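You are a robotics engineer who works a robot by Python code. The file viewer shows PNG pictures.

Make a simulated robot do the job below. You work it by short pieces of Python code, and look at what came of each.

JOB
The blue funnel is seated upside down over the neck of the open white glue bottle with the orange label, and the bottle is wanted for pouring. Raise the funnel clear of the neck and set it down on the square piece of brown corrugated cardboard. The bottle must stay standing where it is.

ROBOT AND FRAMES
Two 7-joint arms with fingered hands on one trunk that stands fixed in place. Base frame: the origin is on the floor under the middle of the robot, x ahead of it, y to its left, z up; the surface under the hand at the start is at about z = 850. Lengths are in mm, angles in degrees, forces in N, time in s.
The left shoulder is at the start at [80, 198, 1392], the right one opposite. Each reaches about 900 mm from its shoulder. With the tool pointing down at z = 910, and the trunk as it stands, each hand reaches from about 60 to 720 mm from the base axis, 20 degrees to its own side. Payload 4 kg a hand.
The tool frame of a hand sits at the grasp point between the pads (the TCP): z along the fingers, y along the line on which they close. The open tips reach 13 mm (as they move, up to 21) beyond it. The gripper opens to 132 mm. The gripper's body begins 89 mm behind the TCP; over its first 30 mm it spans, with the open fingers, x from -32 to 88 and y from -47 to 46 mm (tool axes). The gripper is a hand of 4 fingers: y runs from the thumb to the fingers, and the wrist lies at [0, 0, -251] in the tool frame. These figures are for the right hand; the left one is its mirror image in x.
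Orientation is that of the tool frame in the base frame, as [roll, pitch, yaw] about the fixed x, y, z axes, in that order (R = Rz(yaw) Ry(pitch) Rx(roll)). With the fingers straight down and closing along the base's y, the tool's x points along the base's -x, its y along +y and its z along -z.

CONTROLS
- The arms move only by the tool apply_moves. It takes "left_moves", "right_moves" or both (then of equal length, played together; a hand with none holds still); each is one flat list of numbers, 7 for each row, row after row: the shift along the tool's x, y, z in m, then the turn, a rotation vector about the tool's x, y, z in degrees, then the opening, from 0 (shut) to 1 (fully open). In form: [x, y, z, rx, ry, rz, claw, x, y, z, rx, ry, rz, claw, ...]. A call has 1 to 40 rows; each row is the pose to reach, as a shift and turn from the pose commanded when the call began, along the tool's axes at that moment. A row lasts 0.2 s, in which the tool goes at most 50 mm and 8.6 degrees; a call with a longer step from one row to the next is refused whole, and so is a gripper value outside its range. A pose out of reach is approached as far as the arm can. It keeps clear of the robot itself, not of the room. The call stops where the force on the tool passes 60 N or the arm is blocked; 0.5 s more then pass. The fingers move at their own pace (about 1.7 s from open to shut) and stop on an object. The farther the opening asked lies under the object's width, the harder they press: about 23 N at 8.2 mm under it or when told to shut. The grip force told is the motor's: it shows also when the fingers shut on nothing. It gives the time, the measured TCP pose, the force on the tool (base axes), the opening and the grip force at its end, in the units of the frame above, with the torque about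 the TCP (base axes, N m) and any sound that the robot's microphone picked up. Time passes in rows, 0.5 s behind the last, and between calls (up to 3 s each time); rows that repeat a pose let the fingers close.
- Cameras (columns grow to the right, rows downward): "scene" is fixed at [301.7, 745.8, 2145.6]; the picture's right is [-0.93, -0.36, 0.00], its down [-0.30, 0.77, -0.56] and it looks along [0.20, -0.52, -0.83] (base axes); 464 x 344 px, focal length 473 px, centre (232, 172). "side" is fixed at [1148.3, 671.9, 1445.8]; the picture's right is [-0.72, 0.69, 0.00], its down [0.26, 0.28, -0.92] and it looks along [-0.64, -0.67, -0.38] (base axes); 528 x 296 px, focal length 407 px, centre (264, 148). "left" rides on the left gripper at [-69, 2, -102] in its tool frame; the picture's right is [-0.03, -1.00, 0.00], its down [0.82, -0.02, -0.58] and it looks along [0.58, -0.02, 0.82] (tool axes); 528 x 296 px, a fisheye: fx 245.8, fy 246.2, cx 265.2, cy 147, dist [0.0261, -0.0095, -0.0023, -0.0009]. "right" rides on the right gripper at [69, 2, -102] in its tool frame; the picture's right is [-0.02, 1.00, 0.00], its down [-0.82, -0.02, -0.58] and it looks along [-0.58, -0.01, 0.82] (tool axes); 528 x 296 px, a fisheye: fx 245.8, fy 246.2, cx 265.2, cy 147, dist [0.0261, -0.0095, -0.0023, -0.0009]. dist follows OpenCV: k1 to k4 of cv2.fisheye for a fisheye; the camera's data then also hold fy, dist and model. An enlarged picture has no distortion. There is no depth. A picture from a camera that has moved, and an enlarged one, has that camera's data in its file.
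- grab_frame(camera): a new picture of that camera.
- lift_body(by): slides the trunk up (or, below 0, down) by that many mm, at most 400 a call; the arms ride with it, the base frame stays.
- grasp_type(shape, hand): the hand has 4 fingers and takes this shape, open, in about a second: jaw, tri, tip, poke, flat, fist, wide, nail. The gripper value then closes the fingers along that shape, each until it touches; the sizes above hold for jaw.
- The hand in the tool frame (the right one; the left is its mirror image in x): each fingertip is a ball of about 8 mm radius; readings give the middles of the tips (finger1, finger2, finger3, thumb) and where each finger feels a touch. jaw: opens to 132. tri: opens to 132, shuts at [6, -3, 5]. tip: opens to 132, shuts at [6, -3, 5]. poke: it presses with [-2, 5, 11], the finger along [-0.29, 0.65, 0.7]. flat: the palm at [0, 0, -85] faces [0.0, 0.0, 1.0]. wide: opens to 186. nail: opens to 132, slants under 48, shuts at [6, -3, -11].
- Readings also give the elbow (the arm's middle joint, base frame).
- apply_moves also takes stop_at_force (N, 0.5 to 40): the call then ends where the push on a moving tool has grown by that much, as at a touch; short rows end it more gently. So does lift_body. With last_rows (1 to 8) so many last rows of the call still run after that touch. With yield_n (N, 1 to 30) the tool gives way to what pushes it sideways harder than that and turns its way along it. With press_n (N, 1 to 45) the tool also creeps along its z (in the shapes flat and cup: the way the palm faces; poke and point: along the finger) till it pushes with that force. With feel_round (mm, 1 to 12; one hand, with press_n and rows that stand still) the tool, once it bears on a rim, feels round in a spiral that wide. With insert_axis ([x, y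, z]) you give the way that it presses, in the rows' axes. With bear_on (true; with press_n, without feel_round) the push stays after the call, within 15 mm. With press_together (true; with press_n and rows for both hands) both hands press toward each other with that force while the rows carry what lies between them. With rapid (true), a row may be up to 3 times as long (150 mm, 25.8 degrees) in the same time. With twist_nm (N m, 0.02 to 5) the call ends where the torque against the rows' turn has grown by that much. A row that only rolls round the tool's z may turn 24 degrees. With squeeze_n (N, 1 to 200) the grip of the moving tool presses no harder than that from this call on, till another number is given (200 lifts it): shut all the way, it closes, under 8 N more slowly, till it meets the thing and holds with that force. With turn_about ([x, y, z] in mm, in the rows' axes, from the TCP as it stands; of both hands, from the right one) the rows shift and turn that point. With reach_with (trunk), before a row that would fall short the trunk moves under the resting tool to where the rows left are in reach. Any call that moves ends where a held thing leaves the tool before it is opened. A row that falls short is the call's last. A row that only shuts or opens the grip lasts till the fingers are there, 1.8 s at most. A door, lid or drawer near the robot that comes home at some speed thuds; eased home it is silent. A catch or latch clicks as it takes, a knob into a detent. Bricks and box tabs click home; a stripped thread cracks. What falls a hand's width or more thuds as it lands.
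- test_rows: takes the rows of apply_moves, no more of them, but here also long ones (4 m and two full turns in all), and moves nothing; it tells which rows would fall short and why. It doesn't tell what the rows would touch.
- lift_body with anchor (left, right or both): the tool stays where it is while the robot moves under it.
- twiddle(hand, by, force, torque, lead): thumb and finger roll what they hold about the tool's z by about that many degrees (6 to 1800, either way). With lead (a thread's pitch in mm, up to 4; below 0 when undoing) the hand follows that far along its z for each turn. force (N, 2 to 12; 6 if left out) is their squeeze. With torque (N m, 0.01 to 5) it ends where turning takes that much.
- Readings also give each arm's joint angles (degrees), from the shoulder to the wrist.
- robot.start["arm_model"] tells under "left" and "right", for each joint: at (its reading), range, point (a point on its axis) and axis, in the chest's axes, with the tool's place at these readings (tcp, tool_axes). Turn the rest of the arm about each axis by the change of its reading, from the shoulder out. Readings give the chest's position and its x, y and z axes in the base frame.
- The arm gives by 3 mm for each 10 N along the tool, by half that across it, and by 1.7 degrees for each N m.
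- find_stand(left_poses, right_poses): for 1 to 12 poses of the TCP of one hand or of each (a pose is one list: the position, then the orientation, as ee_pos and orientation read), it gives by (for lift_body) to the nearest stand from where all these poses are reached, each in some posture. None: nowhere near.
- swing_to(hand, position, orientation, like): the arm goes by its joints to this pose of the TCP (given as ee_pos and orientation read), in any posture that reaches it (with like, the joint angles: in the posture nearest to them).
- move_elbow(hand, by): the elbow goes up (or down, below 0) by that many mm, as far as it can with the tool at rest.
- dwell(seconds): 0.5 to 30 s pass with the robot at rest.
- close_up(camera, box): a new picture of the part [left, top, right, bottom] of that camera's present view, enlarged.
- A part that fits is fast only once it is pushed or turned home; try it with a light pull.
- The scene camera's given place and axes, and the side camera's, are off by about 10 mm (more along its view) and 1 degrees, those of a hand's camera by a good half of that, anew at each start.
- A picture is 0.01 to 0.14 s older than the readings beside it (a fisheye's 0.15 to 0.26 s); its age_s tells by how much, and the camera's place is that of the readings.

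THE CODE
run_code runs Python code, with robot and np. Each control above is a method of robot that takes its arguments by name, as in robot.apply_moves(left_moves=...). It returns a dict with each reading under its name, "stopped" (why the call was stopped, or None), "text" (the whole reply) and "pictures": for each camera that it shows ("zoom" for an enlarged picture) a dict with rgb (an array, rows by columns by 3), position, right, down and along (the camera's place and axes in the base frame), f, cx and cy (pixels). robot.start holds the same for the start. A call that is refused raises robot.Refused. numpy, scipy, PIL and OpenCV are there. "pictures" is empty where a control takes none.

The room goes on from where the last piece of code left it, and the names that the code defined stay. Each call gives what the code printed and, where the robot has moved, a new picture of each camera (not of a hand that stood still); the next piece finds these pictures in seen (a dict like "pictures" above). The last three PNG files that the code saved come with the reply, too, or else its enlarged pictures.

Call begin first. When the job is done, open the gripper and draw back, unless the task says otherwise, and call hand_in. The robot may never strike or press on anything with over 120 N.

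Request:
begin()

```text
The code runs in /workdir/runs/start0.
time: 0.0
left_ee_pos: [609.4, 519.7, 1186.2]
left_orientation: [-180.0, 0.0, 180.0]
left_contact_force: [0.4, 0.0, -1.0]
left_torque: [0.01, 0.01, -0.02]
left_finger_gap: 131.8
left_grip_force: 0.0
left_shape: jaw
left_fingertips: [[-18.3, 73.2, 4.3], [17.8, 73.9, 5.2], [18.1, -74.2, 4.7], [-17.2, -73.9, 4.8]]
left_joint angles: [31.5, 69.8, 6.3, 41.9, 106.5, 163.3, 164.9]
left_elbow: [360.6, 370.2, 1328.9]
right_ee_pos: [536.1, -341.0, 1187.4]
right_orientation: [-180.0, -0.1, 180.0]
right_contact_force: [0.3, -1.0, 0.0]
right_torque: [0.02, -0.01, 0.0]
right_finger_gap: 132.3
right_grip_force: 0.1
right_shape: jaw
right_fingertips: [[17.7, 74.1, 5.3], [-17.9, 74.4, 5.0], [-17.7, -74.8, 4.9], [17.4, -73.9, 4.9]]
right_joint angles: [17.5, 16.5, 96.1, 5.6, 105.7, 164.0, -1.9]
right_elbow: [261.0, -251.6, 1330.3]
trunk travel left (down, up): [-801.0, 39.0]
chest position: [4.9, 0.7, 1391.8]
chest axes: [[1.0, 0.0004, -0.0032], [-0.0004, 1.0, -0.0007], [0.0032, 0.0007, 1.0]]
at 0 s; pictures: scene, right, left, side
```

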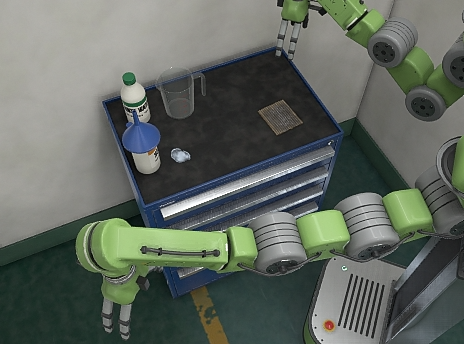

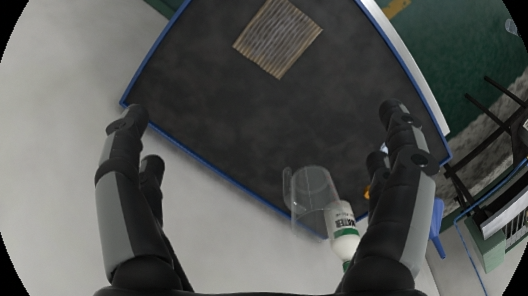

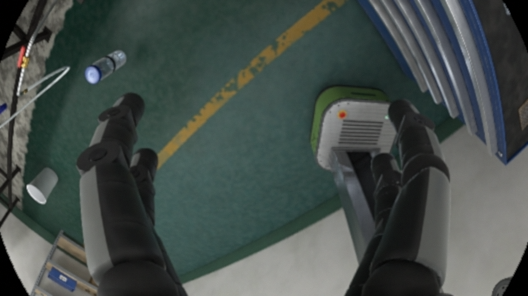

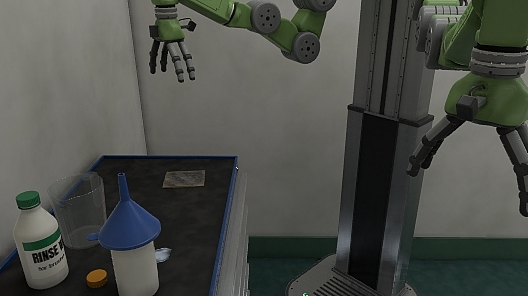

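```python
from PIL import Image
import cv2
print(robot.start.keys())
def save(p,name):
    Image.fromarray(p['rgb']).save(name)
r=robot.close_up(camera='scene',box=[100,60,220,190]); zs=r['pictures']['zoom']; save(zs,'a.png'); print({k:v for k,v in zs.items() if k!='rgb'}, zs['rgb'].shape)
r=robot.close_up(camera='side',box=[0,150,220,296]); zd=r['pictures']['zoom']; save(zd,'b.png'); print({k:v for k,v in zd.items() if k!='rgb'}, zd['rgb'].shape)
r=robot.close_up(camera='scene',box=[230,70,350,170]); zc=r['pictures']['zoom']; save(zc,'c.png'); print({k:v for k,v in zc.items() if k!='rgb'}, zc['rgb'].shape)
print(robot.start['arm_model'])
for k,p in robot.start['pictures'].items(): print(k,{a:b for a,b in p.items() if a!='rgb'})
```

```text
dict_keys(['stopped', 'text', 'time', 'left_ee_pos', 'left_orientation', 'left_contact_force', 'left_torque', 'left_finger_gap', 'left_grip_force', 'left_shape', 'left_fingertips', 'left_joint angles', 'left_elbow', 'right_ee_pos', 'right_orientation', 'right_contact_force', 'right_torque', 'right_finger_gap', 'right_grip_force', 'right_shape', 'right_fingertips', 'right_joint angles', 'right_elbow', 'trunk travel left (down, up)', 'chest position', 'chest axes', 'pictures', 'arm_model'])
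{'position': array([ 301.7,  745.8, 2145.6]), 'right': array([-0.9315, -0.3637,  0.    ]), 'down': array([-0.3026,  0.7749, -0.555 ]), 'along': array([ 0.2019, -0.517 , -0.8318]), 'f': 1250.5, 'cx': 422.5, 'cy': 296.4, 'age_s': 0.128} (344, 464, 3)
{'position': array([1148.3,  671.9, 1445.8]), 'right': array([-0.7217,  0.6922,  0.    ]), 'down': array([ 0.2645,  0.2757, -0.9241]), 'along': array([-0.6397, -0.667 , -0.3821]), 'f': 824.4, 'cx': 535.2, 'cy': -4.1, 'age_s': 0.078} (296, 528, 3)
{'position': array([ 301.7,  745.8, 2145.6]), 'right': array([-0.9315, -0.3637,  0.    ]), 'down': array([-0.3026,  0.7749, -0.555 ]), 'along': array([ 0.2019, -0.517 , -0.8318]), 'f': 1625.6, 'cx': 32.5, 'cy': 350.9, 'age_s': 0.128} (344, 464, 3)
{'left': {'at': [31.52, 69.82, 6.33, 41.86, 106.47, 163.27, 164.91], 'range': [[-107.0, 107.0], [-66.0, 124.0], [-26.0, 95.0], [2.0, 147.0], [-164.0, 164.0], [-164.0, 164.0], [-172.0, 172.0]], 'point': [[75.2, 196.5, 100.6], [75.5, 196.6, 0.5], [210.1, 279.1, -56.9], [356.4, 368.8, -61.6], [444.3, 422.7, -47.2], [600.1, 518.4, 50.8], [600.5, 518.5, -19.2]], 'axis': [[-0.0032, -0.0007, 1.0], [0.5228, -0.8524, 0.0011], [0.5228, -0.8524, 0.0011], [0.5228, -0.8524, 0.0011], [-0.751, -0.4612, -0.4724], [-0.8388, -0.2259, 0.4953], [-0.0056, -0.0006, 1.0]], 'slides': [False, False, False, False, False, False, False], 'tcp': [601.5, 518.6, -200.5], 'tool_axes': [[-1.0, -0.0001, -0.0056], [-0.0001, 1.0, 0.0006], [0.0056, 0.0006, -1.0]]}, 'right': {'at': [17.54, 16.46, 96.12, 5.62, 105.73, 164.01, -1.85], 'range': [[-107.0, 107.0], [-66.0, 124.0], [-26.0, 95.0], [2.0, 147.0], [-164.0, 164.0], [-164.0, 164.0], [-172.0, 172.0]], 'point': [[75.2, -198.5, 100.3], [75.5, -198.4, 0.3], [121.4, -212.7, -160.7], [255.7, -255.3, -62.5], [354.0, -286.4, -47.9],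 [528.0, -341.5, 50.7], [528.4, -341.5, -19.3]], 'axis': [[0.0032, 0.0007, -1.0], [-0.3013, -0.9535, -0.0016], [-0.3013, -0.9535, -0.0016], [-0.3013, -0.9535, -0.0016], [0.8389, -0.2659, 0.4749], [0.8681, -0.0273, -0.4956], [0.0053, 0.0007, -1.0]], 'slides': [False, False, False, False, False, False, False], 'tcp': [529.4, -341.4, -200.7], 'tool_axes': [[-1.0, -0.0004, -0.0053], [-0.0004, 1.0, 0.0007], [0.0053, 0.0007, -1.0]]}}
scene {'position': array([ 301.7,  745.8, 2145.6]), 'right': array([-0.9315, -0.3637,  0.    ]), 'down': array([-0.3026,  0.7749, -0.555 ]), 'along': array([ 0.2019, -0.517 , -0.8318]), 'f': 472.6, 'cx': 232.0, 'cy': 172.0, 'age_s': 0.128}
right {'position': array([ 467.9, -338.5, 1290.1]), 'right': array([ 0.0235,  0.9997, -0.001 ]), 'down': array([ 0.817 , -0.0186,  0.5762]), 'along': array([ 0.576 , -0.0144, -0.8173]), 'f': 245.8, 'cx': 265.2, 'cy': 147.0, 'fy': 246.2, 'dist': array([ 0.0261, -0.0095, -0.0023, -0.0009]), 'model': 'fisheye', 'age_s': 0.238}
left {'position': array([ 678.2,  521.8, 1287.5]), 'right': array([ 2.470e-02, -9.997e-01,  6.000e-04]), 'down': array([-0.8157, -0.0199,  0.5782]), 'along': array([-0.578 , -0.0148, -0.8159]), 'f': 245.8, 'cx': 265.2, 'cy': 147.0, 'fy': 246.2, 'dist': array([ 0.0261, -0.0095, -0.0023, -0.0009]), 'model': 'fisheye', 'age_s': 0.226}
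side {'position': array([1148.3,  671.9, 1445.8]), 'right': array([-0.7217,  0.6922,  0.    ]), 'down': array([ 0.2645,  0.2757, -0.9241]), 'along': array([-0.6397, -0.667 , -0.3821]), 'f': 406.6, 'cx': 264.0, 'cy': 148.0, 'age_s': 0.078}
at 0 s; pictures: a.png, b.png, c.png
```

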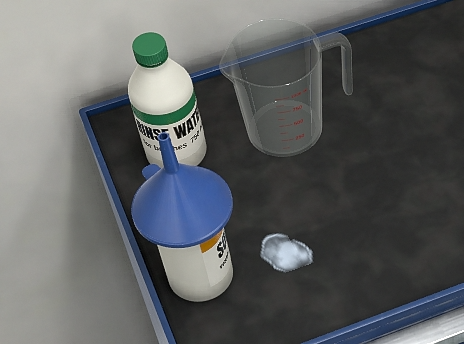

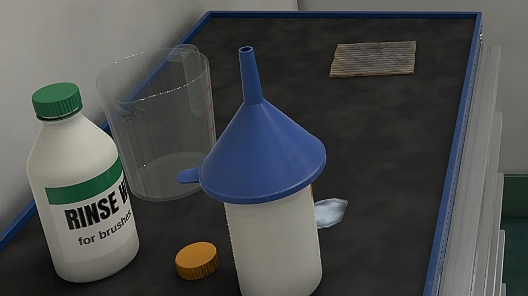

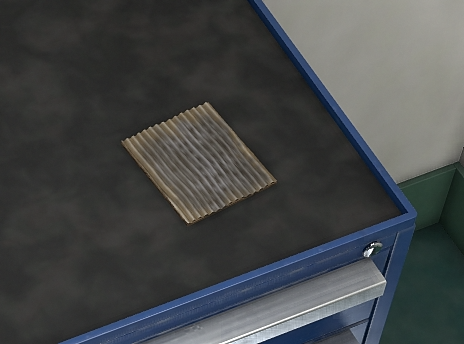

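```python
def ray(p,u,v):
    if p.get('model')=='fisheye':
        K=np.array([[p['f'],0,p['cx']],[0,p['fy'],p['cy']],[0,0,1.]])
        x,y=cv2.fisheye.undistortPoints(np.array([[[u,v]]],float),K,np.array(p['dist'],float)).ravel()
    else:
        x=(u-p['cx'])/p['f']; y=(v-p['cy'])/p['f']
    d=np.array(p['along'])+x*np.array(p['right'])+y*np.array(p['down'])
    return np.array(p['position'],float), d/np.linalg.norm(d)
def tri(*rs):
    A=np.zeros((3,3));b=np.zeros(3)
    for o,d in rs:
        M=np.eye(3)-np.outer(d,d);A+=M;b+=M@o
    X=np.linalg.solve(A,b)
    return X,[np.linalg.norm(np.cross(X-o,d)) for o,d in rs]
def onz(r,z):
    o,d=r; return o+d*(z-o[2])/d[2]
def proj(p,X):
    d=np.array(X,float)-p['position']
    c=np.array([d@p['right'],d@p['down'],d@p['along']])
    if p.get('model')=='fisheye':
        K=np.array([[p['f'],0,p['cx']],[0,p['fy'],p['cy']],[0,0,1.]])
        return cv2.fisheye.distortPoints(np.array([[c[:2]/c[2]]]),K,np.array(p['dist'],float)).ravel()
    return np.array([p['cx']+p['f']*c[0]/c[2],p['cy']+p['f']*c[1]/c[2]])
np.set_printoptions(precision=1,suppress=True)
print('tip',tri(ray(zs,164,136),ray(zd,245.5,49)))
print('rinse cap',tri(ray(zs,149,44),ray(zd,56,95)))
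print('rim c',tri(ray(zs,182,206),ray(zd,263,167)))
print('tab',tri(ray(zs,150,171),ray(zd,188,176)))
for a,b in [((122,142),(330,77)),((208,102),(337,44)),((276,181),(415,41)),((190,223),(414,72))]:
    print(tri(ray(zc,*a),ray(zd,*b)), onz(ray(zc,*a),853), onz(ray(zd,*b),853))
pr=robot.start['pictures']['right']
for a in [(233,46),(279,79),(323,30)]: print(onz(ray(pr,*a),853))
print('bottle base',onz(ray(zs,199,272),850))
r=robot.close_up(camera='side',box=[80,160,180,296]); z1=r['pictures']['zoom']; save(z1,'a.png')
r=robot.close_up(camera='scene',box=[105,100,185,180]); z2=r['pictures']['zoom']; save(z2,'b.png')
r=robot.close_up(camera='right',box=[210,0,350,100]); z3=r['pictures']['zoom']; save(z3,'c.png')
```

```text
tip (array([ 880.9,   22.1, 1126. ]), [np.float64(1.8013168139165718), np.float64(1.801316813916668)])
rinse cap (array([1001.9, -146.1, 1059.9]), [np.float64(3.7319684617512165), np.float64(3.7319684617514484)])
rim c (array([ 881.3,   22.2, 1003.4]), [np.float64(2.1885304880613976), np.float64(2.1885304880614664)])
tab (array([ 939.1,   -9.1, 1005.5]), [np.float64(2.285269355805603), np.float64(2.285269355805279)])
(array([ 618.9, -321.1,  869. ]), [np.float64(1.5341838811677333), np.float64(1.5341838811680475)]) [ 623.8 -336.2  853. ] [ 604.3 -346.   853. ]
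(array([ 553.7, -406.3,  870.7]), [np.float64(0.06489915963949543), np.float64(0.06489915963964739)]) [ 557.3 -422.3  853. ] [ 535.5 -439.3  853. ]
(array([ 456.6, -329.5,  870.3]), [np.float64(0.014040042940914254), np.float64(0.014040042940773321)]) [ 458.7 -344.1  853. ] [ 435.8 -359.6  853. ]
(array([ 520.5, -245.8,  869.7]), [np.float64(0.9497950149533372), np.float64(0.949795014953396)]) [ 523.9 -259.9  853. ] [ 502.5 -270.8  853. ]
[ 556.7 -398.   853. ]
[ 622.2 -316.9  853. ]
[ 529.  -239.5  853. ]
bottle base [892.4   8.6 850. ]
at 0 s; pictures: a.png, b.png, c.png
```

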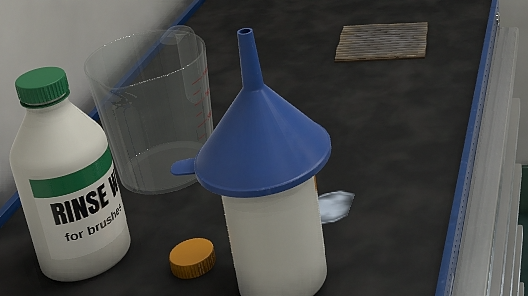

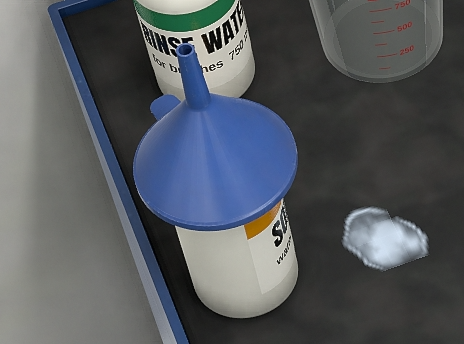

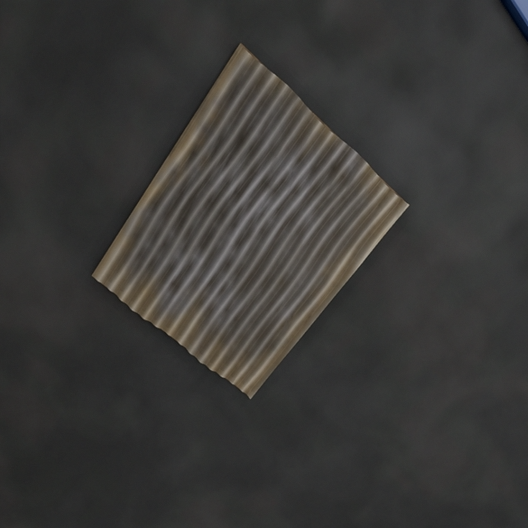

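```python
from scipy.spatial.transform import Rotation as Rot
def Rm(rpy): return Rot.from_euler('xyz',rpy,degrees=True).as_matrix()
def rpy(R): return Rot.from_matrix(R).as_euler('xyz',degrees=True)
def Rgrip(az,tilt,hand,camup=True):
    a=np.radians(az);t=np.radians(tilt)
    z=np.array([np.cos(a)*np.cos(t),np.sin(a)*np.cos(t),-np.sin(t)])
    up=np.array([np.cos(a)*np.sin(t),np.sin(a)*np.sin(t),np.cos(t)])
    x=up if (hand=='right')==camup else -up
    return np.c_[x,np.cross(z,x),z]
ps=robot.start['pictures']['scene']
for a in [(104,100),(283,47),(343,131),(143,208)]: print('cab',onz(ray(ps,*a),865))
print('jug',onz(ray(zs,284,127),860))
import warnings; warnings.filterwarnings('ignore')
for hand,az1,az2 in [('left',-12,-48),('right',15,-15),('right',15,15)]:
  for cu in (True,False):
    for tilt in (0,20,40):
        P=[[881,22,1090]+list(rpy(Rgrip(az1,tilt,hand,cu))),[881,22,1190]+list(rpy(Rgrip(az1,tilt,hand,cu))),[540,-322,950]+list(rpy(Rgrip(az2,tilt,hand,cu)))]
        P=[[float(v) for v in p] for p in P]
        try:
            r=robot.find_stand(**{hand+'_poses':P}); print(hand,az2,cu,tilt,r['text'])
        except robot.Refused as e: print('ref',e)
```

```text
cab [1159.1 -173.7  865. ]
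cab [ 640.8 -677.3  865. ]
cab [ 317.  -348.5  865. ]
cab [820.7 175.2 865. ]
jug [ 889.7 -242.6  860. ]
left -48 True 0 by: -200.0
left -48 True 20 by: -200.0
left -48 True 40 by: None
left -48 False 0 by: -200.0
left -48 False 20 by: -200.0
left -48 False 40 by: None
right -15 True 0 by: -200.0
right -15 True 20 by: -100.0
right -15 True 40 by: None
right -15 False 0 by: -200.0
right -15 False 20 by: -100.0
right -15 False 40 by: None
right 15 True 0 by: -200.0
right 15 True 20 by: -100.0
right 15 True 40 by: None
right 15 False 0 by: -200.0
right 15 False 20 by: -100.0
right 15 False 40 by: None
at 0 s; pictures: scene, side
```

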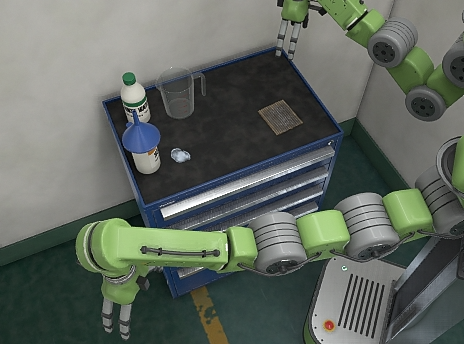

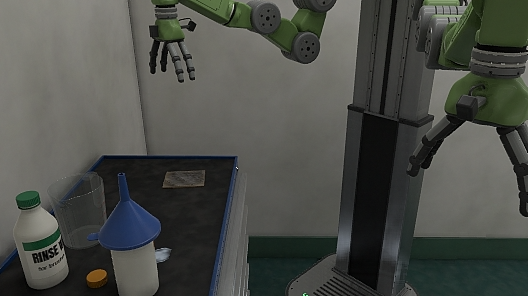

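```python
AM=robot.start['arm_model']
def fk(hand,q,chest=None,axes=None):
    m=AM[hand]; chest=np.array(robot.start['chest position'] if chest is None else chest); A=np.array(robot.start['chest axes'] if axes is None else axes).T
    R=np.eye(3);t=np.zeros(3);pts=[]
    for i in range(7):
        p=np.array(m['point'][i]);a=np.array(m['axis'][i]);a=a/np.linalg.norm(a)
        pts.append(R@p+t)
        Ri=Rot.from_rotvec(a*np.radians(q[i]-m['at'][i])).as_matrix()
        t=R@(p-Ri@p)+t;R=R@Ri
    tcp=R@np.array(m['tcp'])+t;Rt=R@np.array(m['tool_axes']).T
    return A@tcp+chest,A@Rt,np.array([A@p+chest for p in pts])
print(fk('left',robot.start['left_joint angles']))
r=robot.apply_moves(left_moves=[0,0,0,0,0,0,0.12]*3)
print(r['text'])
r=robot.close_up(camera='side',box=[400,80,528,240]); save(r['pictures']['zoom'],'a.png')
r=robot.close_up(camera='left',box=[140,60,400,296]); save(r['pictures']['zoom'],'b.png')
r=robot.close_up(camera='scene',box=[80,270,170,344]); save(r['pictures']['zoom'],'c.png')
```

```text
(array([ 605.7,  519. , 1188.8]), array([[-1.,  0.,  0.],
       [ 0.,  1., -0.],
       [-0., -0., -1.]]), array([[  80.3,  197.3, 1492. ],
       [  80.3,  197.3, 1391.9],
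       [ 214.7,  279.8, 1334. ],
       [ 361. ,  369.5, 1328.6],
       [ 448.9,  423.4, 1342.7],
       [ 605.1,  519.2, 1440.1],
       [ 605.3,  519.2, 1370.1]]))
time: 3.1
left_ee_pos: [609.5, 519.7, 1186.7]
left_orientation: [-179.9, -0.1, 180.0]
left_contact_force: [-0.6, 0.0, -0.2]
left_mean force: [-0.04, -0.08, 0.07]
left_torque: [0.0, -0.01, 0.0]
left_finger_gap: 16.8
left_grip_force: 0.0
left_shape: jaw
left_fingertips: [[-17.8, 14.7, 4.5], [17.1, 14.8, 5.0], [17.4, -15.2, 6.0], [-18.3, -16.2, 4.8]]
left_joint angles: [31.5, 70.0, 6.1, 41.9, 106.5, 163.2, 165.0]
left_elbow: [365.7, 370.1, 1327.3]
right_ee_pos: [536.5, -340.1, 1188.1]
right_orientation: [-179.9, -0.1, 180.0]
right_contact_force: [0.7, -0.3, 0.4]
right_mean force: [0.02, -0.05, -0.05]
right_torque: [0.01, 0.02, 0.0]
right_finger_gap: 132.3
right_grip_force: 0.1
right_shape: jaw
right_fingertips: [[17.7, 74.1, 5.3], [-17.9, 74.4, 5.0], [-17.7, -74.8, 4.9], [17.4, -73.9, 4.9]]
right_joint angles: [17.5, 16.5, 96.3, 5.3, 105.6, 164.1, -1.9]
right_elbow: [260.3, -254.7, 1328.6]
left joints allow a turn about the tool's z of: [360.0, 0.0]
trunk travel left (down, up): [-801.0, 39.0]
chest position: [4.9, 0.7, 1391.8]
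chest axes: [[1.0, 0.0, -0.0032], [0.0, 1.0, -0.0007], [0.0032, 0.0007, 1.0]]
at 3 s; pictures: scene, left, side, a.png, b.png, c.png
```

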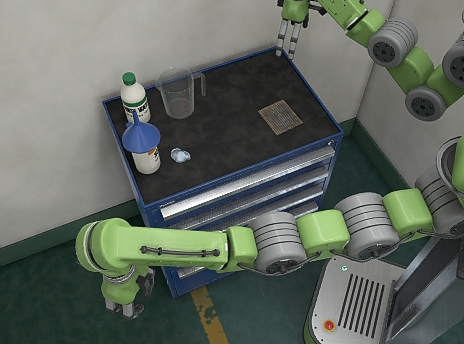

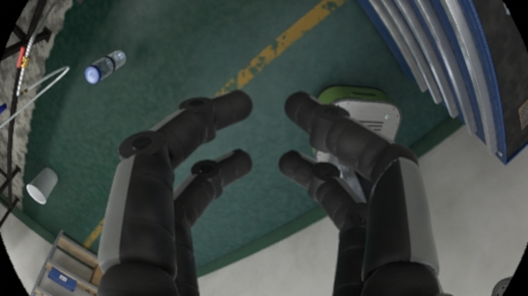

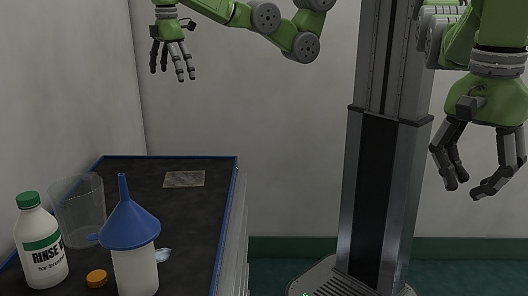

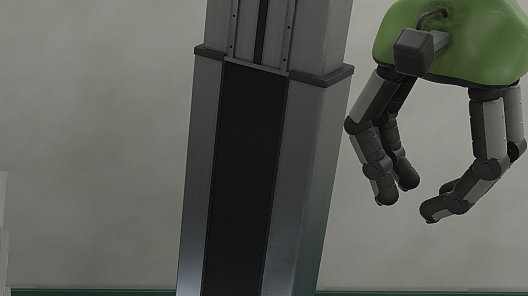

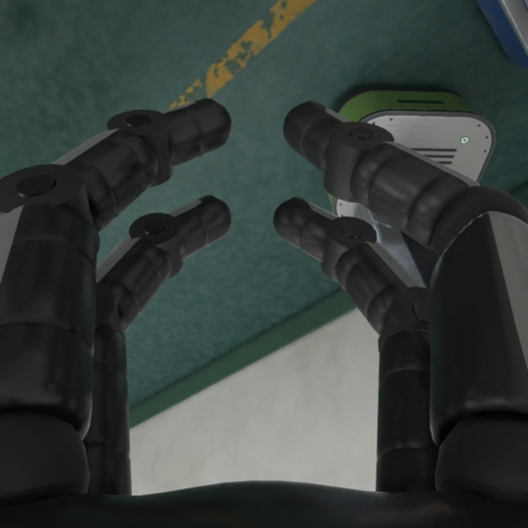

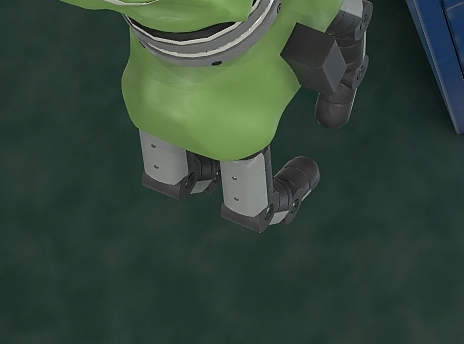

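```python
from scipy.optimize import least_squares
def ik(hand,P,R,q0,dz=0):
    rg=np.array(AM[hand]['range']);ch=np.array(robot.start['chest position'])+[0,0,dz]
    q0=np.clip(np.array(q0,float),rg[:,0]+1,rg[:,1]-1)
    def f(q):
        p,Rt,_=fk(hand,q,ch)
        return np.r_[p-P,300*Rot.from_matrix(Rt@R.T).as_rotvec(),0.01*(q-q0)]
    s=least_squares(f,q0,bounds=(rg[:,0],rg[:,1]))
    return s.x,np.linalg.norm(f(s.x)[:6]),fk(hand,s.x,ch)[2]
rng=np.random.default_rng(0)
rg=np.array(AM['left']['range'])
for P,az in [((881,22,1090),-12),((760,48,1100),-12),((540,-322,950),-48)]:
    print(P)
    for k in range(10):
        q0=robot.start['left_joint angles'] if k==0 else rng.uniform(rg[:,0],rg[:,1])
        q,e,pts=ik('left',np.array(P),Rgrip(az,0,'left'),q0,-200)
        if e<2: print(k,q,round(e,1),'z',pts[2:,2])
for a in [(358,118),(400,160),(440,205),(330,95)]: print('floor',onz(ray(ps,*a),0))
```

```text
(881, 22, 1090)
(760, 48, 1100)
4 [-12.6  14.8  29.4  85.2  11.  -45.8 102.7] 0.0 z [1029.5  934.3  968.4 1100.1 1100. ]
5 [-12.6  11.9  35.3  81.   10.5 -44.4 102.3] 0.0 z [1027.6  939.9  971.9 1100.1 1100. ]
8 [-12.6   6.1  47.3  71.7   9.5 -40.8 101.4] 0.0 z [1024.9  953.9  980.7 1100.1 1100. ]
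(540, -322, 950)
1 [-48.8   5.3  28.2  71.7   1.5 -17.6  97.3] 0.0 z [1024.7  904.6  895.5  950.1  950. ]
2 [-48.8 -10.2  74.4  25.8  90.4   0.9  -0.9] 0.0 z [1026.6  986.   950.   950.   950. ]
3 [ -48.8  -10.2   74.6   25.5  -97.5   -0.9 -172. ] 0.0 z [1026.6  986.5  950.4  950.   950. ]
4 [ -48.8  -10.5   79.8   17.9 -164.    -3.4 -104.3] 0.0 z [1026.7 1001.1  960.3  950.   950. ]
6 [-48.8   2.5  34.7  66.7   0.8 -16.   97.2] 0.0 z [1024.1  912.1  900.4  950.1  950. ]
9 [-48.8  -8.7  66.   36.5 -10.1  -4.5 102.3] 0.0 z [1025.9  965.6  936.2  950.1  950. ]
floor [  268.5 -1215.8     0. ]
floor [  -17.2 -1001.6     0. ]
floor [-263.2 -789.6    0. ]
floor [  469.7 -1334.1     0. ]
at 3 s; pictures: none, as the robot has not moved
```

```python
for hand,az in [('left',-12.3),('right',15.3)]:
  for dz in (-100,-150,-200,-250,-300):
    for tilt in (0,10,20):
        best=None
        for k in range(5):
            q0=[-12,20,40,60,10,-40,100] if k==0 else rng.uniform(rg[:,0],rg[:,1])
            q,e,pts=ik(hand,np.array((881,22,1090)),Rgrip(az,tilt,hand),q0,dz)
            if best is None or e<best[1]-0.1: best=(q,e,pts)
        print(hand,dz,tilt,best[0],round(best[1],1),best[2][2:,2])
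```

```text
left -100 0 [-12.4  37.6  17.9  40.7   1.1  -7.1  92.5] 0.0 [1158.8 1093.2 1067.8 1090.1 1090. ]
left -100 10 [-12.4  37.5  22.9  41.3   6.2 -25.1  96.6] 0.0 [1158.7 1107.1 1091.6 1133.7 1121.5]
left -100 20 [-12.4  41.4  25.1  38.5  10.4 -40.6 100.6] 0.0 [1165.9 1132.  1122.4 1176.  1152. ]
left -150 0 [-12.4  36.6  23.   43.9   3.6 -15.7  94.3] 0.0 [1107.1 1053.4 1041.3 1090.1 1090. ]
left -150 10 [-12.4  38.1  27.2  43.1   8.2 -32.8  98.5] 0.0 [1109.7 1072.1 1068.5 1133.7 1121.5]
left -150 20 [-12.4  43.1  28.7  39.1  12.3 -47.5 102.5] 0.0 [1119.3 1101.  1102.1 1176.  1152. ]
left -200 0 [-12.4  37.5  27.   45.6   5.7 -23.3  96.1] 0.0 [1058.7 1019.  1018.8 1090.1 1090. ]
left -200 10 [-12.4  40.3  30.4  43.5  10.1 -39.6 100.3] 0.0 [1063.8 1042.  1049.  1133.7 1121.5]
left -200 20 [-12.4  46.4  31.1  38.5  14.1 -53.6 104.3] 0.0 [1076.1 1074.9 1085.2 1176.  1152. ]
left -250 0 [-12.4  40.   29.9  45.9   7.4 -29.9  97.8] 0.0 [1013.2  989.5  999.6 1090.1 1090. ]
left -250 10 [-12.4  43.9  32.6  42.7  11.7 -45.5 102. ] 0.0 [1020.9 1016.5 1032.7 1133.7 1121.5]
left -250 20 [-12.4  51.2  32.2  36.8  15.6 -58.8 105.8] 0.0 [1036.7 1053.3 1071.4 1176.  1152. ]
left -300 0 [-12.4  43.8  32.   45.1   9.  -35.8  99.3] 0.0 [ 970.8  964.4  983.6 1090.1 1090. ]
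left -300 10 [-12.4  48.9  33.7  40.9  13.2 -50.6 103.4] 0.0 [ 981.5  995.5 1019.3 1133.7 1121.5]
left -300 20 [-12.4  57.5  32.   34.3  16.9 -63.  107.1] 0.0 [1001.7 1036.2 1060.6 1176.  1152. ]
right -100 0 [-15.3  41.7  14.8  37.6   0.3  -4.8  92.1] 0.0 [1166.6 1104.1 1075.2 1090.1 1090. ]
right -100 10 [-15.3  41.4  20.   38.5   5.6 -23.   96. ] 0.0 [1165.9 1117.2 1098.3 1133.7 1121.5]
right -100 20 [-15.3  45.4  21.9  35.8   9.8 -38.3 100. ] 0.0 [1174.1 1142.5 1129.3 1176.1 1152.1]
right -150 0 [-15.3  40.3  20.4  41.1   3.1 -13.7  93.7] 0.0 [1113.8 1063.  1047.7 1090.1 1090. ]
right -150 10 [-15.3  41.6  24.5  40.5   7.7 -30.8  98. ] 0.0 [1116.4 1081.4 1074.7 1133.7 1121.5]
right -150 20 [-15.3  46.9  25.5  36.6  11.7 -45.3 101.9] 0.0 [1127.2 1110.9 1108.6 1176.1 1152.1]
right -200 0 [-15.3  40.9  24.5  43.    5.2 -21.3  95.6] 0.0 [1065.  1028.1 1024.7 1090.1 1090. ]
right -200 10 [-15.3  43.7  27.7  41.    9.5 -37.6  99.8] 0.0 [1070.4 1051.  1054.8 1133.7 1121.5]
right -200 20 [-15.3  50.1  27.9  36.1  13.4 -51.4 103.6] 0.0 [1084.2 1084.5 1091.4 1176.1 1152.1]
right -250 0 [-15.3  43.2  27.5  43.4   6.9 -28.   97.2] 0.0 [1019.6  998.2 1005.3 1090.1 1090. ]
right -250 10 [-15.3  47.2  29.8  40.4  11.2 -43.5 101.4] 0.0 [1027.9 1025.4 1038.3 1133.7 1121.5]
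right -250 20 [-15.3  54.9  28.9  34.6  15.  -56.5 105.1] 0.0 [1045.3 1062.9 1077.6 1176.1 1152.1]
right -300 0 [-15.3  47.   29.4  42.7   8.5 -33.8  98.8] 0.0 [ 977.4  973.1  989.1 1090.1 1090. ]
right -300 10 [-15.3  52.2  30.8  38.7  12.6 -48.5 102.8] 0.0 [ 989.1 1004.4 1024.9 1133.7 1121.5]
right -300 20 [-15.3  61.3  28.3  32.2  16.2 -60.6 106.3] 0.0 [1011.2 1046.1 1066.8 1176.1 1152.1]
at 3 s; pictures: none, as the robot has not moved
```

```python
last=None
def show(r,h='left'):
    global last; last=r
    print('stopped:',r['stopped'],'t',r.get('time'))
    for k in ('ee_pos','orientation','contact_force','mean force','torque','finger_gap','grip_force','fingertips','joint angles','elbow'):
        if h+'_'+k in r: print(' ',k,r[h+'_'+k])
    ex=[k for k in r if k not in robot.start and 'mean force' not in k]
    for k in ex: print(' ',k,r[k])
    print('  chest',r.get('chest position'))
r=robot.lift_body(by=-200,anchor='both'); show(r); show(r,'right')
q,e,pts=ik('left',np.array((740,380,1180)),Rgrip(15.5,0,'left'),[15,20,40,70,10,-45,100],-200); print(q,e,pts)
r=robot.swing_to(hand='left',position=[740,380,1180],orientation=[float(v) for v in rpy(Rgrip(15.5,0,'left'))],like=[float(v) for v in q]); show(r)
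```

```text
stopped: None t 3.9
  ee_pos [608.9, 520.6, 1186.7]
  orientation [-179.9, -0.1, 180.0]
  contact_force [-0.8, -0.2, 0.0]
  torque [0.0, 0.0, -0.01]
  finger_gap 16.8
  grip_force 0.0
  fingertips [[-17.8, 14.7, 4.5], [17.1, 14.8, 5.0], [17.4, -15.2, 6.0], [-18.3, -16.2, 4.8]]
  joint angles [31.5, 70.7, 5.5, 42.1, 105.4, 164.4, 163.9]
  elbow [359.6, 365.0, 1328.2]
  right hand out of reach, approached as far as the arm can row 1
  chest [4.5, 1.1, 1388.7]
stopped: None t 3.9
  ee_pos [537.8, -340.3, 1187.4]
  orientation [-179.9, -0.1, -179.9]
  contact_force [-0.1, 0.3, -0.2]
  torque [0.02, 0.0, -0.01]
  finger_gap 132.3
  grip_force 0.0
  fingertips [[17.7, 74.1, 5.3], [-17.9, 74.4, 5.0], [-17.7, -74.8, 4.9], [17.4, -73.9, 4.9]]
  joint angles [17.5, 17.4, 96.0, 4.7, 105.5, 164.2, -2.1]
  elbow [261.6, -254.9, 1328.2]
  right hand out of reach, approached as far as the arm can row 1
  chest [4.5, 1.1, 1388.7]
[ 15.4  13.3  47.2  77.6  14.9 -56.1 105. ] 0.0007118942192007598 [[  80.3  197.3 1292. ]
 [  80.3  197.3 1191.9]
 [ 117.7  207.7 1028.5]
 [ 275.5  251.3  977.1]
 [ 364.3  275.9 1025.7]
 [ 497.8  312.8 1180.1]
 [ 565.3  331.6 1180. ]]
stopped: None t 8.2
  ee_pos [739.9, 379.6, 1180.1]
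  orientation [-52.5, 89.7, -36.9]
  contact_force [-0.3, -0.7, -0.5]
  torque [0.01, -0.01, -0.01]
  finger_gap 17.0
  grip_force 0.2
  fingertips [[-17.8, 14.7, 4.5], [17.7, 15.7, 5.7], [18.3, -15.8, 5.2], [-18.3, -16.2, 4.8]]
  joint angles [15.5, -15.0, 81.9, 23.4, -68.1, -0.1, 158.4]
  elbow [200.3, 230.6, 1215.6]
  chest [4.4, 0.2, 1409.4]
at 8 s; pictures: scene, left, side
```

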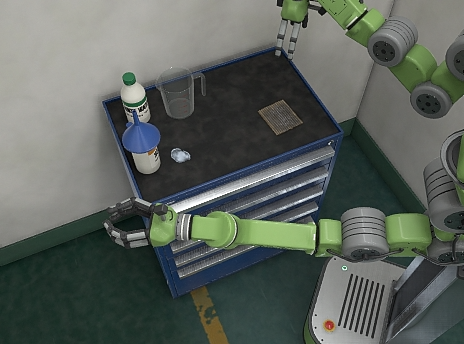

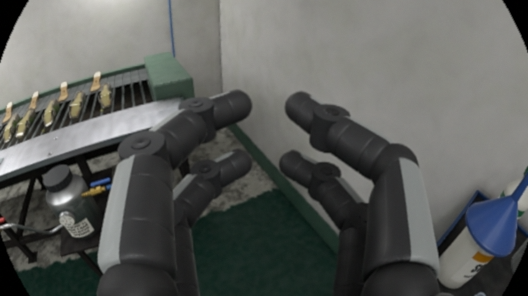

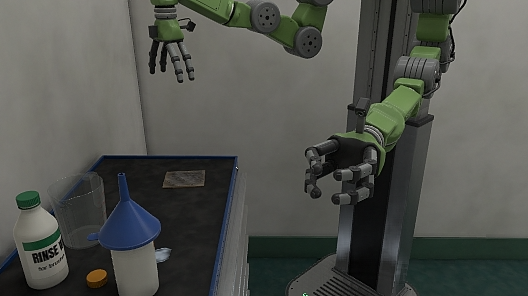

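```python
print(r['text'])
dz=r['chest position'][2]-robot.start['chest position'][2]
for P,az,tilt in [((600,-420,1440),-20,45),((600,-420,1440),-20,30),((620,-380,1420),-18,45),((560,-420,1420),-10,50)]:
  for cu in (True,False):
    best=[]
    for k in range(6):
        q0=r['right_joint angles'] if k==0 else np.array([20,20,60,60,10,-70,100])*(np.r_[1,1,1,1,rng.choice([-1,1],3)])
        q,e,pts=ik('right',np.array(P),Rgrip(az,tilt,'right',cu),q0,dz)
        if e<2: best.append(q)
    print(P,az,tilt,cu); [print('   ',b) for b in best]
```

```text
time: 8.2
left_ee_pos: [739.9, 379.6, 1180.1]
left_orientation: [-52.5, 89.7, -36.9]
left_contact_force: [-0.3, -0.7, -0.5]
left_torque: [0.01, -0.01, -0.01]
left_finger_gap: 17.0
left_grip_force: 0.2
left_shape: jaw
left_fingertips: [[-17.8, 14.7, 4.5], [17.7, 15.7, 5.7], [18.3, -15.8, 5.2], [-18.3, -16.2, 4.8]]
left_joint angles: [15.5, -15.0, 81.9, 23.4, -68.1, -0.1, 158.4]
left_elbow: [200.3, 230.6, 1215.6]
right_ee_pos: [538.2, -340.9, 1186.5]
right_orientation: [-180.0, -0.1, 180.0]
right_contact_force: [-0.5, -0.3, 0.1]
right_torque: [0.02, 0.0, -0.03]
right_finger_gap: 132.3
right_grip_force: 0.0
right_shape: jaw
right_fingertips: [[17.7, 74.1, 5.3], [-17.9, 74.4, 5.0], [-17.7, -74.8, 4.9], [17.4, -73.9, 4.9]]
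right_joint angles: [17.4, 13.8, 93.2, 10.7, 107.4, 162.2, -0.1]
right_elbow: [258.5, -254.0, 1331.2]
trunk travel left (down, up): [-797.0, 43.0]
chest position: [4.4, 0.2, 1409.4]
chest axes: [[1.0, 0.0, -0.0027], [0.0, 1.0, 0.0001], [0.0027, -0.0001, 1.0]]
(600, -420, 1440) -20 45 True
    [  24.6   25.8   95.    28.   135.8  130.8 -140. ]
    [  24.6   25.8   95.    28.    50.9 -130.8  135.1]
    [  24.6   25.8   95.    28.    50.9 -130.8  135.1]
    [  24.6   31.    76.6   49.5  124.4  146.7 -151.1]
    [  24.6   31.    76.6   49.5  124.4  146.7 -151.1]
(600, -420, 1440) -20 45 False
    [ 24.6  29.   82.3  43.4 128.3 141.7  32.7]
    [  24.6   31.    76.5   49.6   62.8 -146.8  -32.7]
    [  24.6   25.8   95.    28.    50.9 -130.8  -44.9]
    [  24.6   25.8   95.    28.    50.9 -130.8  -44.9]
    [ 24.6  31.   76.5  49.6 124.3 146.8  28.8]
    [  24.6   25.8   95.    28.    50.9 -130.8  -44.9]
(600, -420, 1440) -20 30 True
    [  25.2    6.3   95.    51.4  147.1  113.5 -129.7]
    [  25.2    6.6   94.5   51.9   42.  -113.9  125.2]
    [  25.2    6.6   94.5   51.9   42.  -113.9  125.2]
    [  25.2    6.4   95.    51.4   41.8 -113.6  125. ]
    [  25.2   20.8   67.1   76.   136.9  131.  -139.1]
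    [  25.2    6.6   94.5   51.9   42.  -113.9  125.2]
(600, -420, 1440) -20 30 False
    [ 25.2  11.8  83.7  62.  143.2 120.7  46.7]
    [  25.2    6.3   95.    51.4   41.8 -113.6  -55. ]
    [  25.2   21.1   66.5   76.5   52.5 -131.4  -43.5]
    [  25.2   19.2   70.    73.7   51.1 -129.3  -45. ]
    [  25.2    6.3   95.    51.4   41.8 -113.6  -55. ]
    [  25.2    6.3   95.    51.4   41.8 -113.6  -55. ]
(620, -380, 1420) -18 45 True
    [  19.    21.7   95.    30.5  135.1  127.9 -136.2]
    [  19.    29.6   71.1   56.8  121.1  147.3 -150. ]
    [  19.    21.7   95.    30.5   46.4 -127.9  135.1]
(620, -380, 1420) -18 45 False
    [ 19.   25.2  82.1  45.7 128.  138.3  36.9]
    [  19.    21.7   95.    30.5   46.4 -127.9  -44.9]
    [  19.    28.    74.9   53.1   57.8 -144.1  -33.3]
    [  19.    21.7   95.    30.5   46.4 -127.9  -44.9]
    [  19.    28.    74.9   53.1   57.8 -144.1  -33.3]
    [  19.    21.7   95.    30.5   46.4 -127.9  -44.9]
(560, -420, 1420) -10 50 True
    [  31.2   22.1   95.    34.2  134.7  147.6 -160.7]
    [  31.3   22.1   95.    34.1   74.5 -147.6  139. ]
    [  31.3   22.1   95.    34.1   74.5 -147.6  139. ]
    [  31.3   22.1   95.    34.1   74.5 -147.6  139. ]
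    [  31.3   22.1   95.    34.1   74.5 -147.6  139. ]
(560, -420, 1420) -10 50 False
    [ 31.2  24.   88.2  42.2 128.5 155.4  13.6]
    [  31.3   22.1   95.    34.2   74.5 -147.6  -41. ]
    [  31.3   24.    88.3   42.    81.2 -155.2  -33.7]
    [  31.3   22.1   95.    34.2   74.5 -147.6  -41. ]
    [  31.3   22.1   95.    34.2   74.5 -147.6  -41. ]
    [  31.3   22.1   95.    34.2   74.5 -147.7  -41. ]
at 8 s; pictures: none, as the robot has not moved
```

```python
q0=np.array(r['right_joint angles']);q1=np.array([19,21.7,95,30.5,135.1,127.9,-136.2])
for s in np.linspace(0,1,5): print(fk('right',q0+s*(q1-q0),r['chest position'])[0])
r=robot.swing_to(hand='right',position=[620,-380,1420],orientation=[float(v) for v in rpy(Rgrip(-18,45,'right'))],like=[float(v) for v in q1]); show(r,'right')
```

```text
[ 535.6 -340.7 1188.5]
[ 561.6 -355.9 1236.1]
[ 585.7 -368.3 1290.3]
[ 605.8 -376.8 1351.8]
[ 619.5 -380.3 1420.5]
stopped: None t 11.7
  ee_pos [619.6, -380.6, 1419.3]
  orientation [-179.7, -44.7, -18.4]
  contact_force [-0.1, -0.2, 0.1]
  torque [-0.02, -0.04, 0.0]
  finger_gap 132.3
  grip_force 0.0
  fingertips [[17.7, 74.1, 5.3], [-17.9, 74.4, 5.0], [-17.7, -74.8, 4.9], [17.4, -73.9, 4.9]]
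  joint angles [19.2, 26.9, 92.4, 30.6, 132.1, 132.7, -139.2]
  elbow [274.1, -266.0, 1353.6]
  chest [2.4, -0.2, 1388.9]
at 12 s; pictures: scene, right, left, side
```

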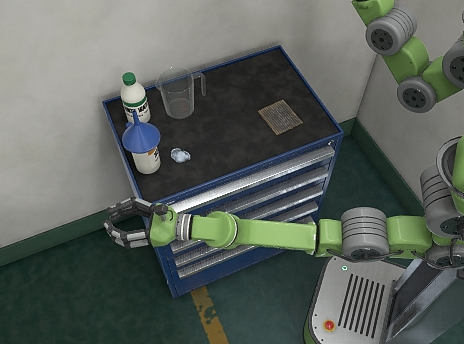

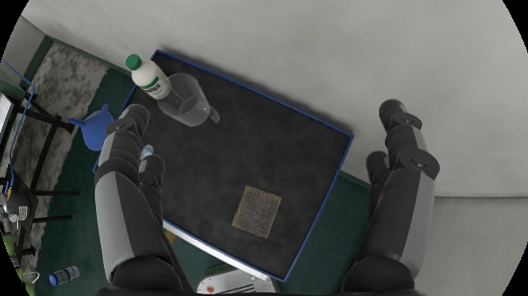

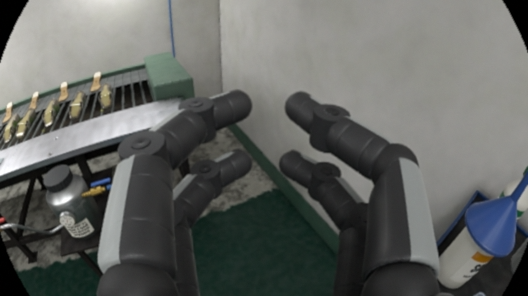

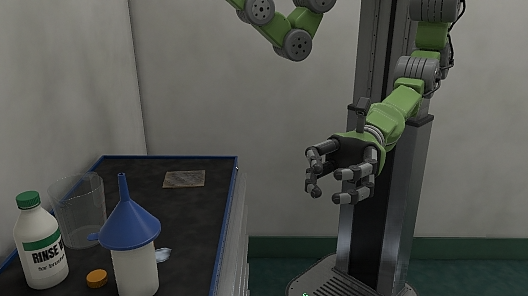

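```python
r=robot.lift_body(by=-200,anchor='left'); show(r); show(r,'right')
```

```text
stopped: None t 12.6
  ee_pos [740.4, 379.9, 1179.3]
  orientation [-72.6, 89.8, -57.1]
  contact_force [0.2, 0.4, 0.3]
  torque [0.01, 0.0, 0.03]
  finger_gap 17.0
  grip_force 0.1
  fingertips [[-17.8, 14.7, 4.5], [17.7, 15.7, 5.7], [18.3, -15.8, 5.2], [-18.3, -16.2, 4.8]]
  joint angles [15.5, -15.8, 91.1, 14.9, -73.0, -0.1, 163.3]
  elbow [199.6, 231.4, 1215.5]
  left hand out of reach, approached as far as the arm can row 1
  chest [3.5, 0.1, 1385.5]
stopped: None t 12.6
  ee_pos [620.4, -380.1, 1408.4]
  orientation [-179.7, -44.9, -18.3]
  contact_force [0.1, -0.2, 0.0]
  torque [-0.01, -0.01, 0.01]
  finger_gap 132.3
  grip_force 0.1
  fingertips [[17.7, 74.1, 5.3], [-17.9, 74.4, 5.0], [-17.7, -74.8, 4.9], [17.4, -73.9, 4.9]]
  joint angles [19.1, 25.1, 91.4, 33.5, 131.9, 132.9, -139.2]
  elbow [275.5, -266.5, 1342.6]
  left hand out of reach, approached as far as the arm can row 1
  chest [3.5, 0.1, 1385.5]
at 13 s; pictures: scene, right, left, side
```

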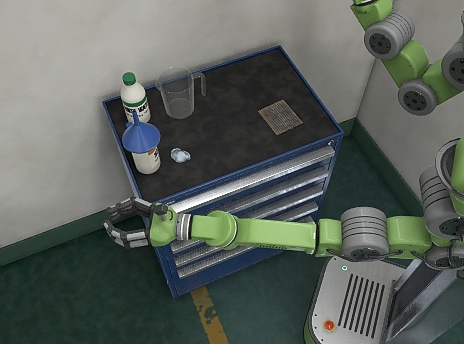

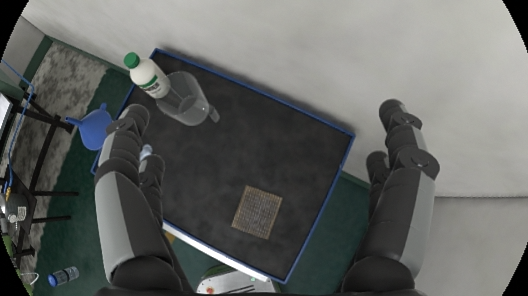

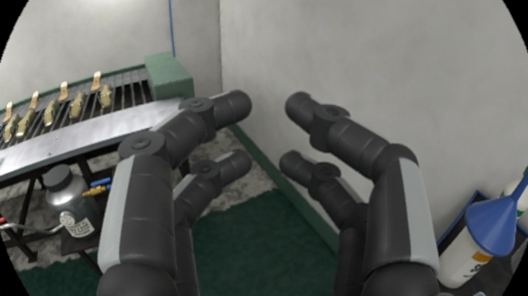

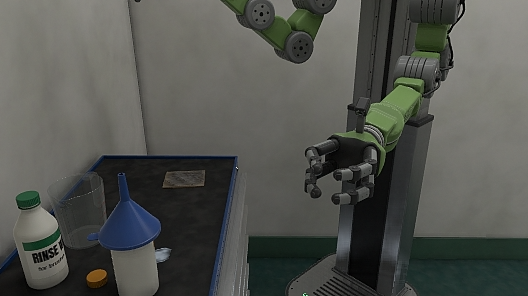

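```python
r=robot.lift_body(by=-200); show(r)
r=robot.swing_to(hand='left',position=[740,380,1170],orientation=[float(v) for v in rpy(Rgrip(15.5,0,'left'))],like=[15.4,10,50,74,14,-52,104]); show(r); show(r,'right')
```

```text
stopped: None t 15.7
  ee_pos [740.6, 379.9, 981.7]
  orientation [-111.2, 89.9, -95.6]
  contact_force [0.7, 0.2, -0.7]
  torque [0.01, 0.02, -0.02]
  finger_gap 17.0
  grip_force 0.1
  fingertips [[-17.8, 14.7, 4.5], [17.7, 15.7, 5.7], [18.3, -15.8, 5.2], [-18.3, -16.2, 4.8]]
  joint angles [15.5, -15.6, 89.5, 16.2, -75.5, -0.1, 165.7]
  elbow [203.7, 233.7, 1017.0]
  chest [3.0, -0.5, 1191.7]
stopped: None t 18.2
  ee_pos [741.3, 380.5, 1170.1]
  orientation [130.6, 89.8, 146.1]
  contact_force [-0.3, 0.6, 0.5]
  torque [0.05, -0.03, 0.01]
  finger_gap 17.0
  grip_force 0.0
  fingertips [[-17.8, 14.7, 4.5], [17.7, 15.7, 5.7], [18.3, -15.8, 5.2], [-18.3, -16.2, 4.8]]
  joint angles [15.6, -3.6, 96.5, 30.0, 10.3, -38.2, 99.2]
  elbow [231.4, 239.4, 1036.1]
  chest [3.1, 0.6, 1161.4]
stopped: None t 18.2
  ee_pos [620.2, -379.8, 1207.5]
  orientation [-179.8, -44.9, -18.3]
  contact_force [-0.1, 0.7, 0.1]
  torque [0.0, -0.05, 0.02]
  finger_gap 132.3
  grip_force 0.1
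  fingertips [[17.7, 74.1, 5.3], [-17.9, 74.4, 5.0], [-17.7, -74.8, 4.9], [17.4, -73.9, 4.9]]
  joint angles [19.1, 31.4, 91.9, 27.4, 131.2, 134.0, -140.0]
  elbow [275.2, -267.2, 1140.9]
  chest [3.1, 0.6, 1161.4]
at 18 s; pictures: scene, right, left, side
```

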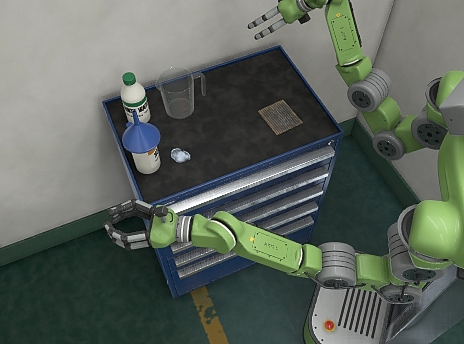

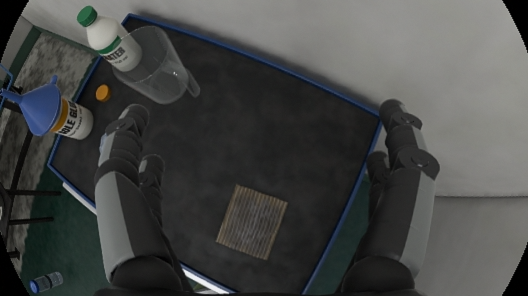

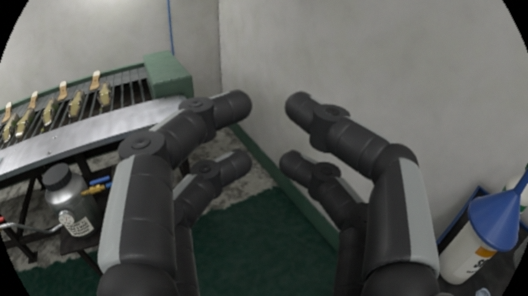

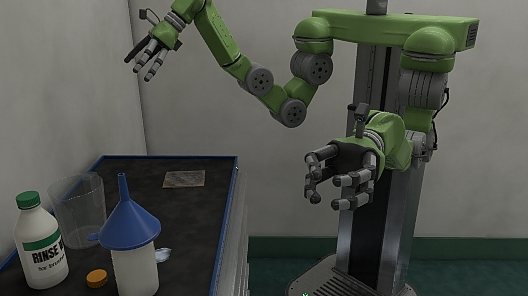

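```python
from scipy.spatial.transform import Slerp
SH=np.array([78.,197.])
def pose(h='left'): return np.array(last[h+'_ee_pos']),Rm(last[h+'_orientation'])
cmd={}
def rows_for(wps,claw,step=25,astep=4,h='left',base=None):
    P0,R0=base if base is not None else cmd.get(h,pose(h)); rows=[];Pp,Rp=P0,R0
    for P,R in wps:
        P=np.array(P,float); rv=Rot.from_matrix(Rp.T@R).as_rotvec()
        n=max(1,int(np.ceil(max(np.linalg.norm(P-Pp)/step,np.degrees(np.linalg.norm(rv))/astep))))
        for i in range(1,n+1):
            Pi=Pp+(P-Pp)*i/n;Ri=Rp@Rot.from_rotvec(rv*i/n).as_matrix()
            rows+=[*(R0.T@(Pi-P0)/1000),*np.degrees(Rot.from_matrix(R0.T@Ri).as_rotvec()),claw]
        Pp,Rp=P,R
    return [float(v) for v in rows]
def go(wps,claw,step=25,astep=4,h='left',hold=0,**kw):
    rows=rows_for(wps,claw,step,astep,h); rows+=rows[-7:]*hold
    r=robot.apply_moves(**{h+'_moves':rows},**kw); show(r,h)
    if r['stopped'] is None: cmd[h]=(np.array(wps[-1][0],float),wps[-1][1])
    else: cmd.pop(h,None)
    return r
def polar(rad,az,z): return np.array([SH[0]+rad*np.cos(np.radians(az)),SH[1]+rad*np.sin(np.radians(az)),z])
cmd['left']=(np.array([740,380,1170.]),Rgrip(15.5,0,'left'))
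wps=[(polar(688,a,z),Rgrip(a,0,'left')) for a,z in zip(np.linspace(15.5,-12.3,6)[1:],np.linspace(1170,1110,6)[1:])]
print(robot.test_rows(left_moves=rows_for(wps,0.45))['text'])
r=go(wps,0.45,hold=1)
L1=robot.close_up(camera='left',box=[165,40,365,240])['pictures']['zoom'];save(L1,'a.png');print({k:v for k,v in L1.items() if k!='rgb'})
```

```text
every row is in reach
left fingertips at the last pose, as now bent (base frame): [[758.0, 64.0, 1128.0], [759.0, 65.0, 1092.0], [752.0, 34.0, 1092.0], [752.0, 34.0, 1128.0]]
stopped: None t 21.9
  ee_pos [750.6, 50.3, 1110.8]
  orientation [161.0, 89.7, 148.7]
  contact_force [0.1, -0.1, 0.1]
  torque [0.02, -0.01, 0.01]
  finger_gap 59.2
  grip_force 0.0
  fingertips [[-18.0, 38.7, 4.8], [17.8, 38.1, 4.6], [18.8, -37.1, 5.1], [-18.8, -38.2, 4.8]]
  joint angles [-12.5, -9.4, 92.2, 34.0, 7.7, -31.1, 98.0]
  elbow [218.6, 165.8, 1007.6]
  left joints allow a turn about the tool's z of [270.0, -70.0]
  chest [3.8, 0.4, 1160.4]
{'position': array([ 653.2,   73.9, 1180.4]), 'right': array([-0.2, -1. ,  0. ]), 'down': array([-0.6,  0.1, -0.8]), 'along': array([ 0.8, -0.2, -0.6]), 'f': 576.4, 'cx': 264.4, 'cy': 284.4, 'age_s': 0.246}
at 22 s; pictures: scene, left, side, a.png
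```

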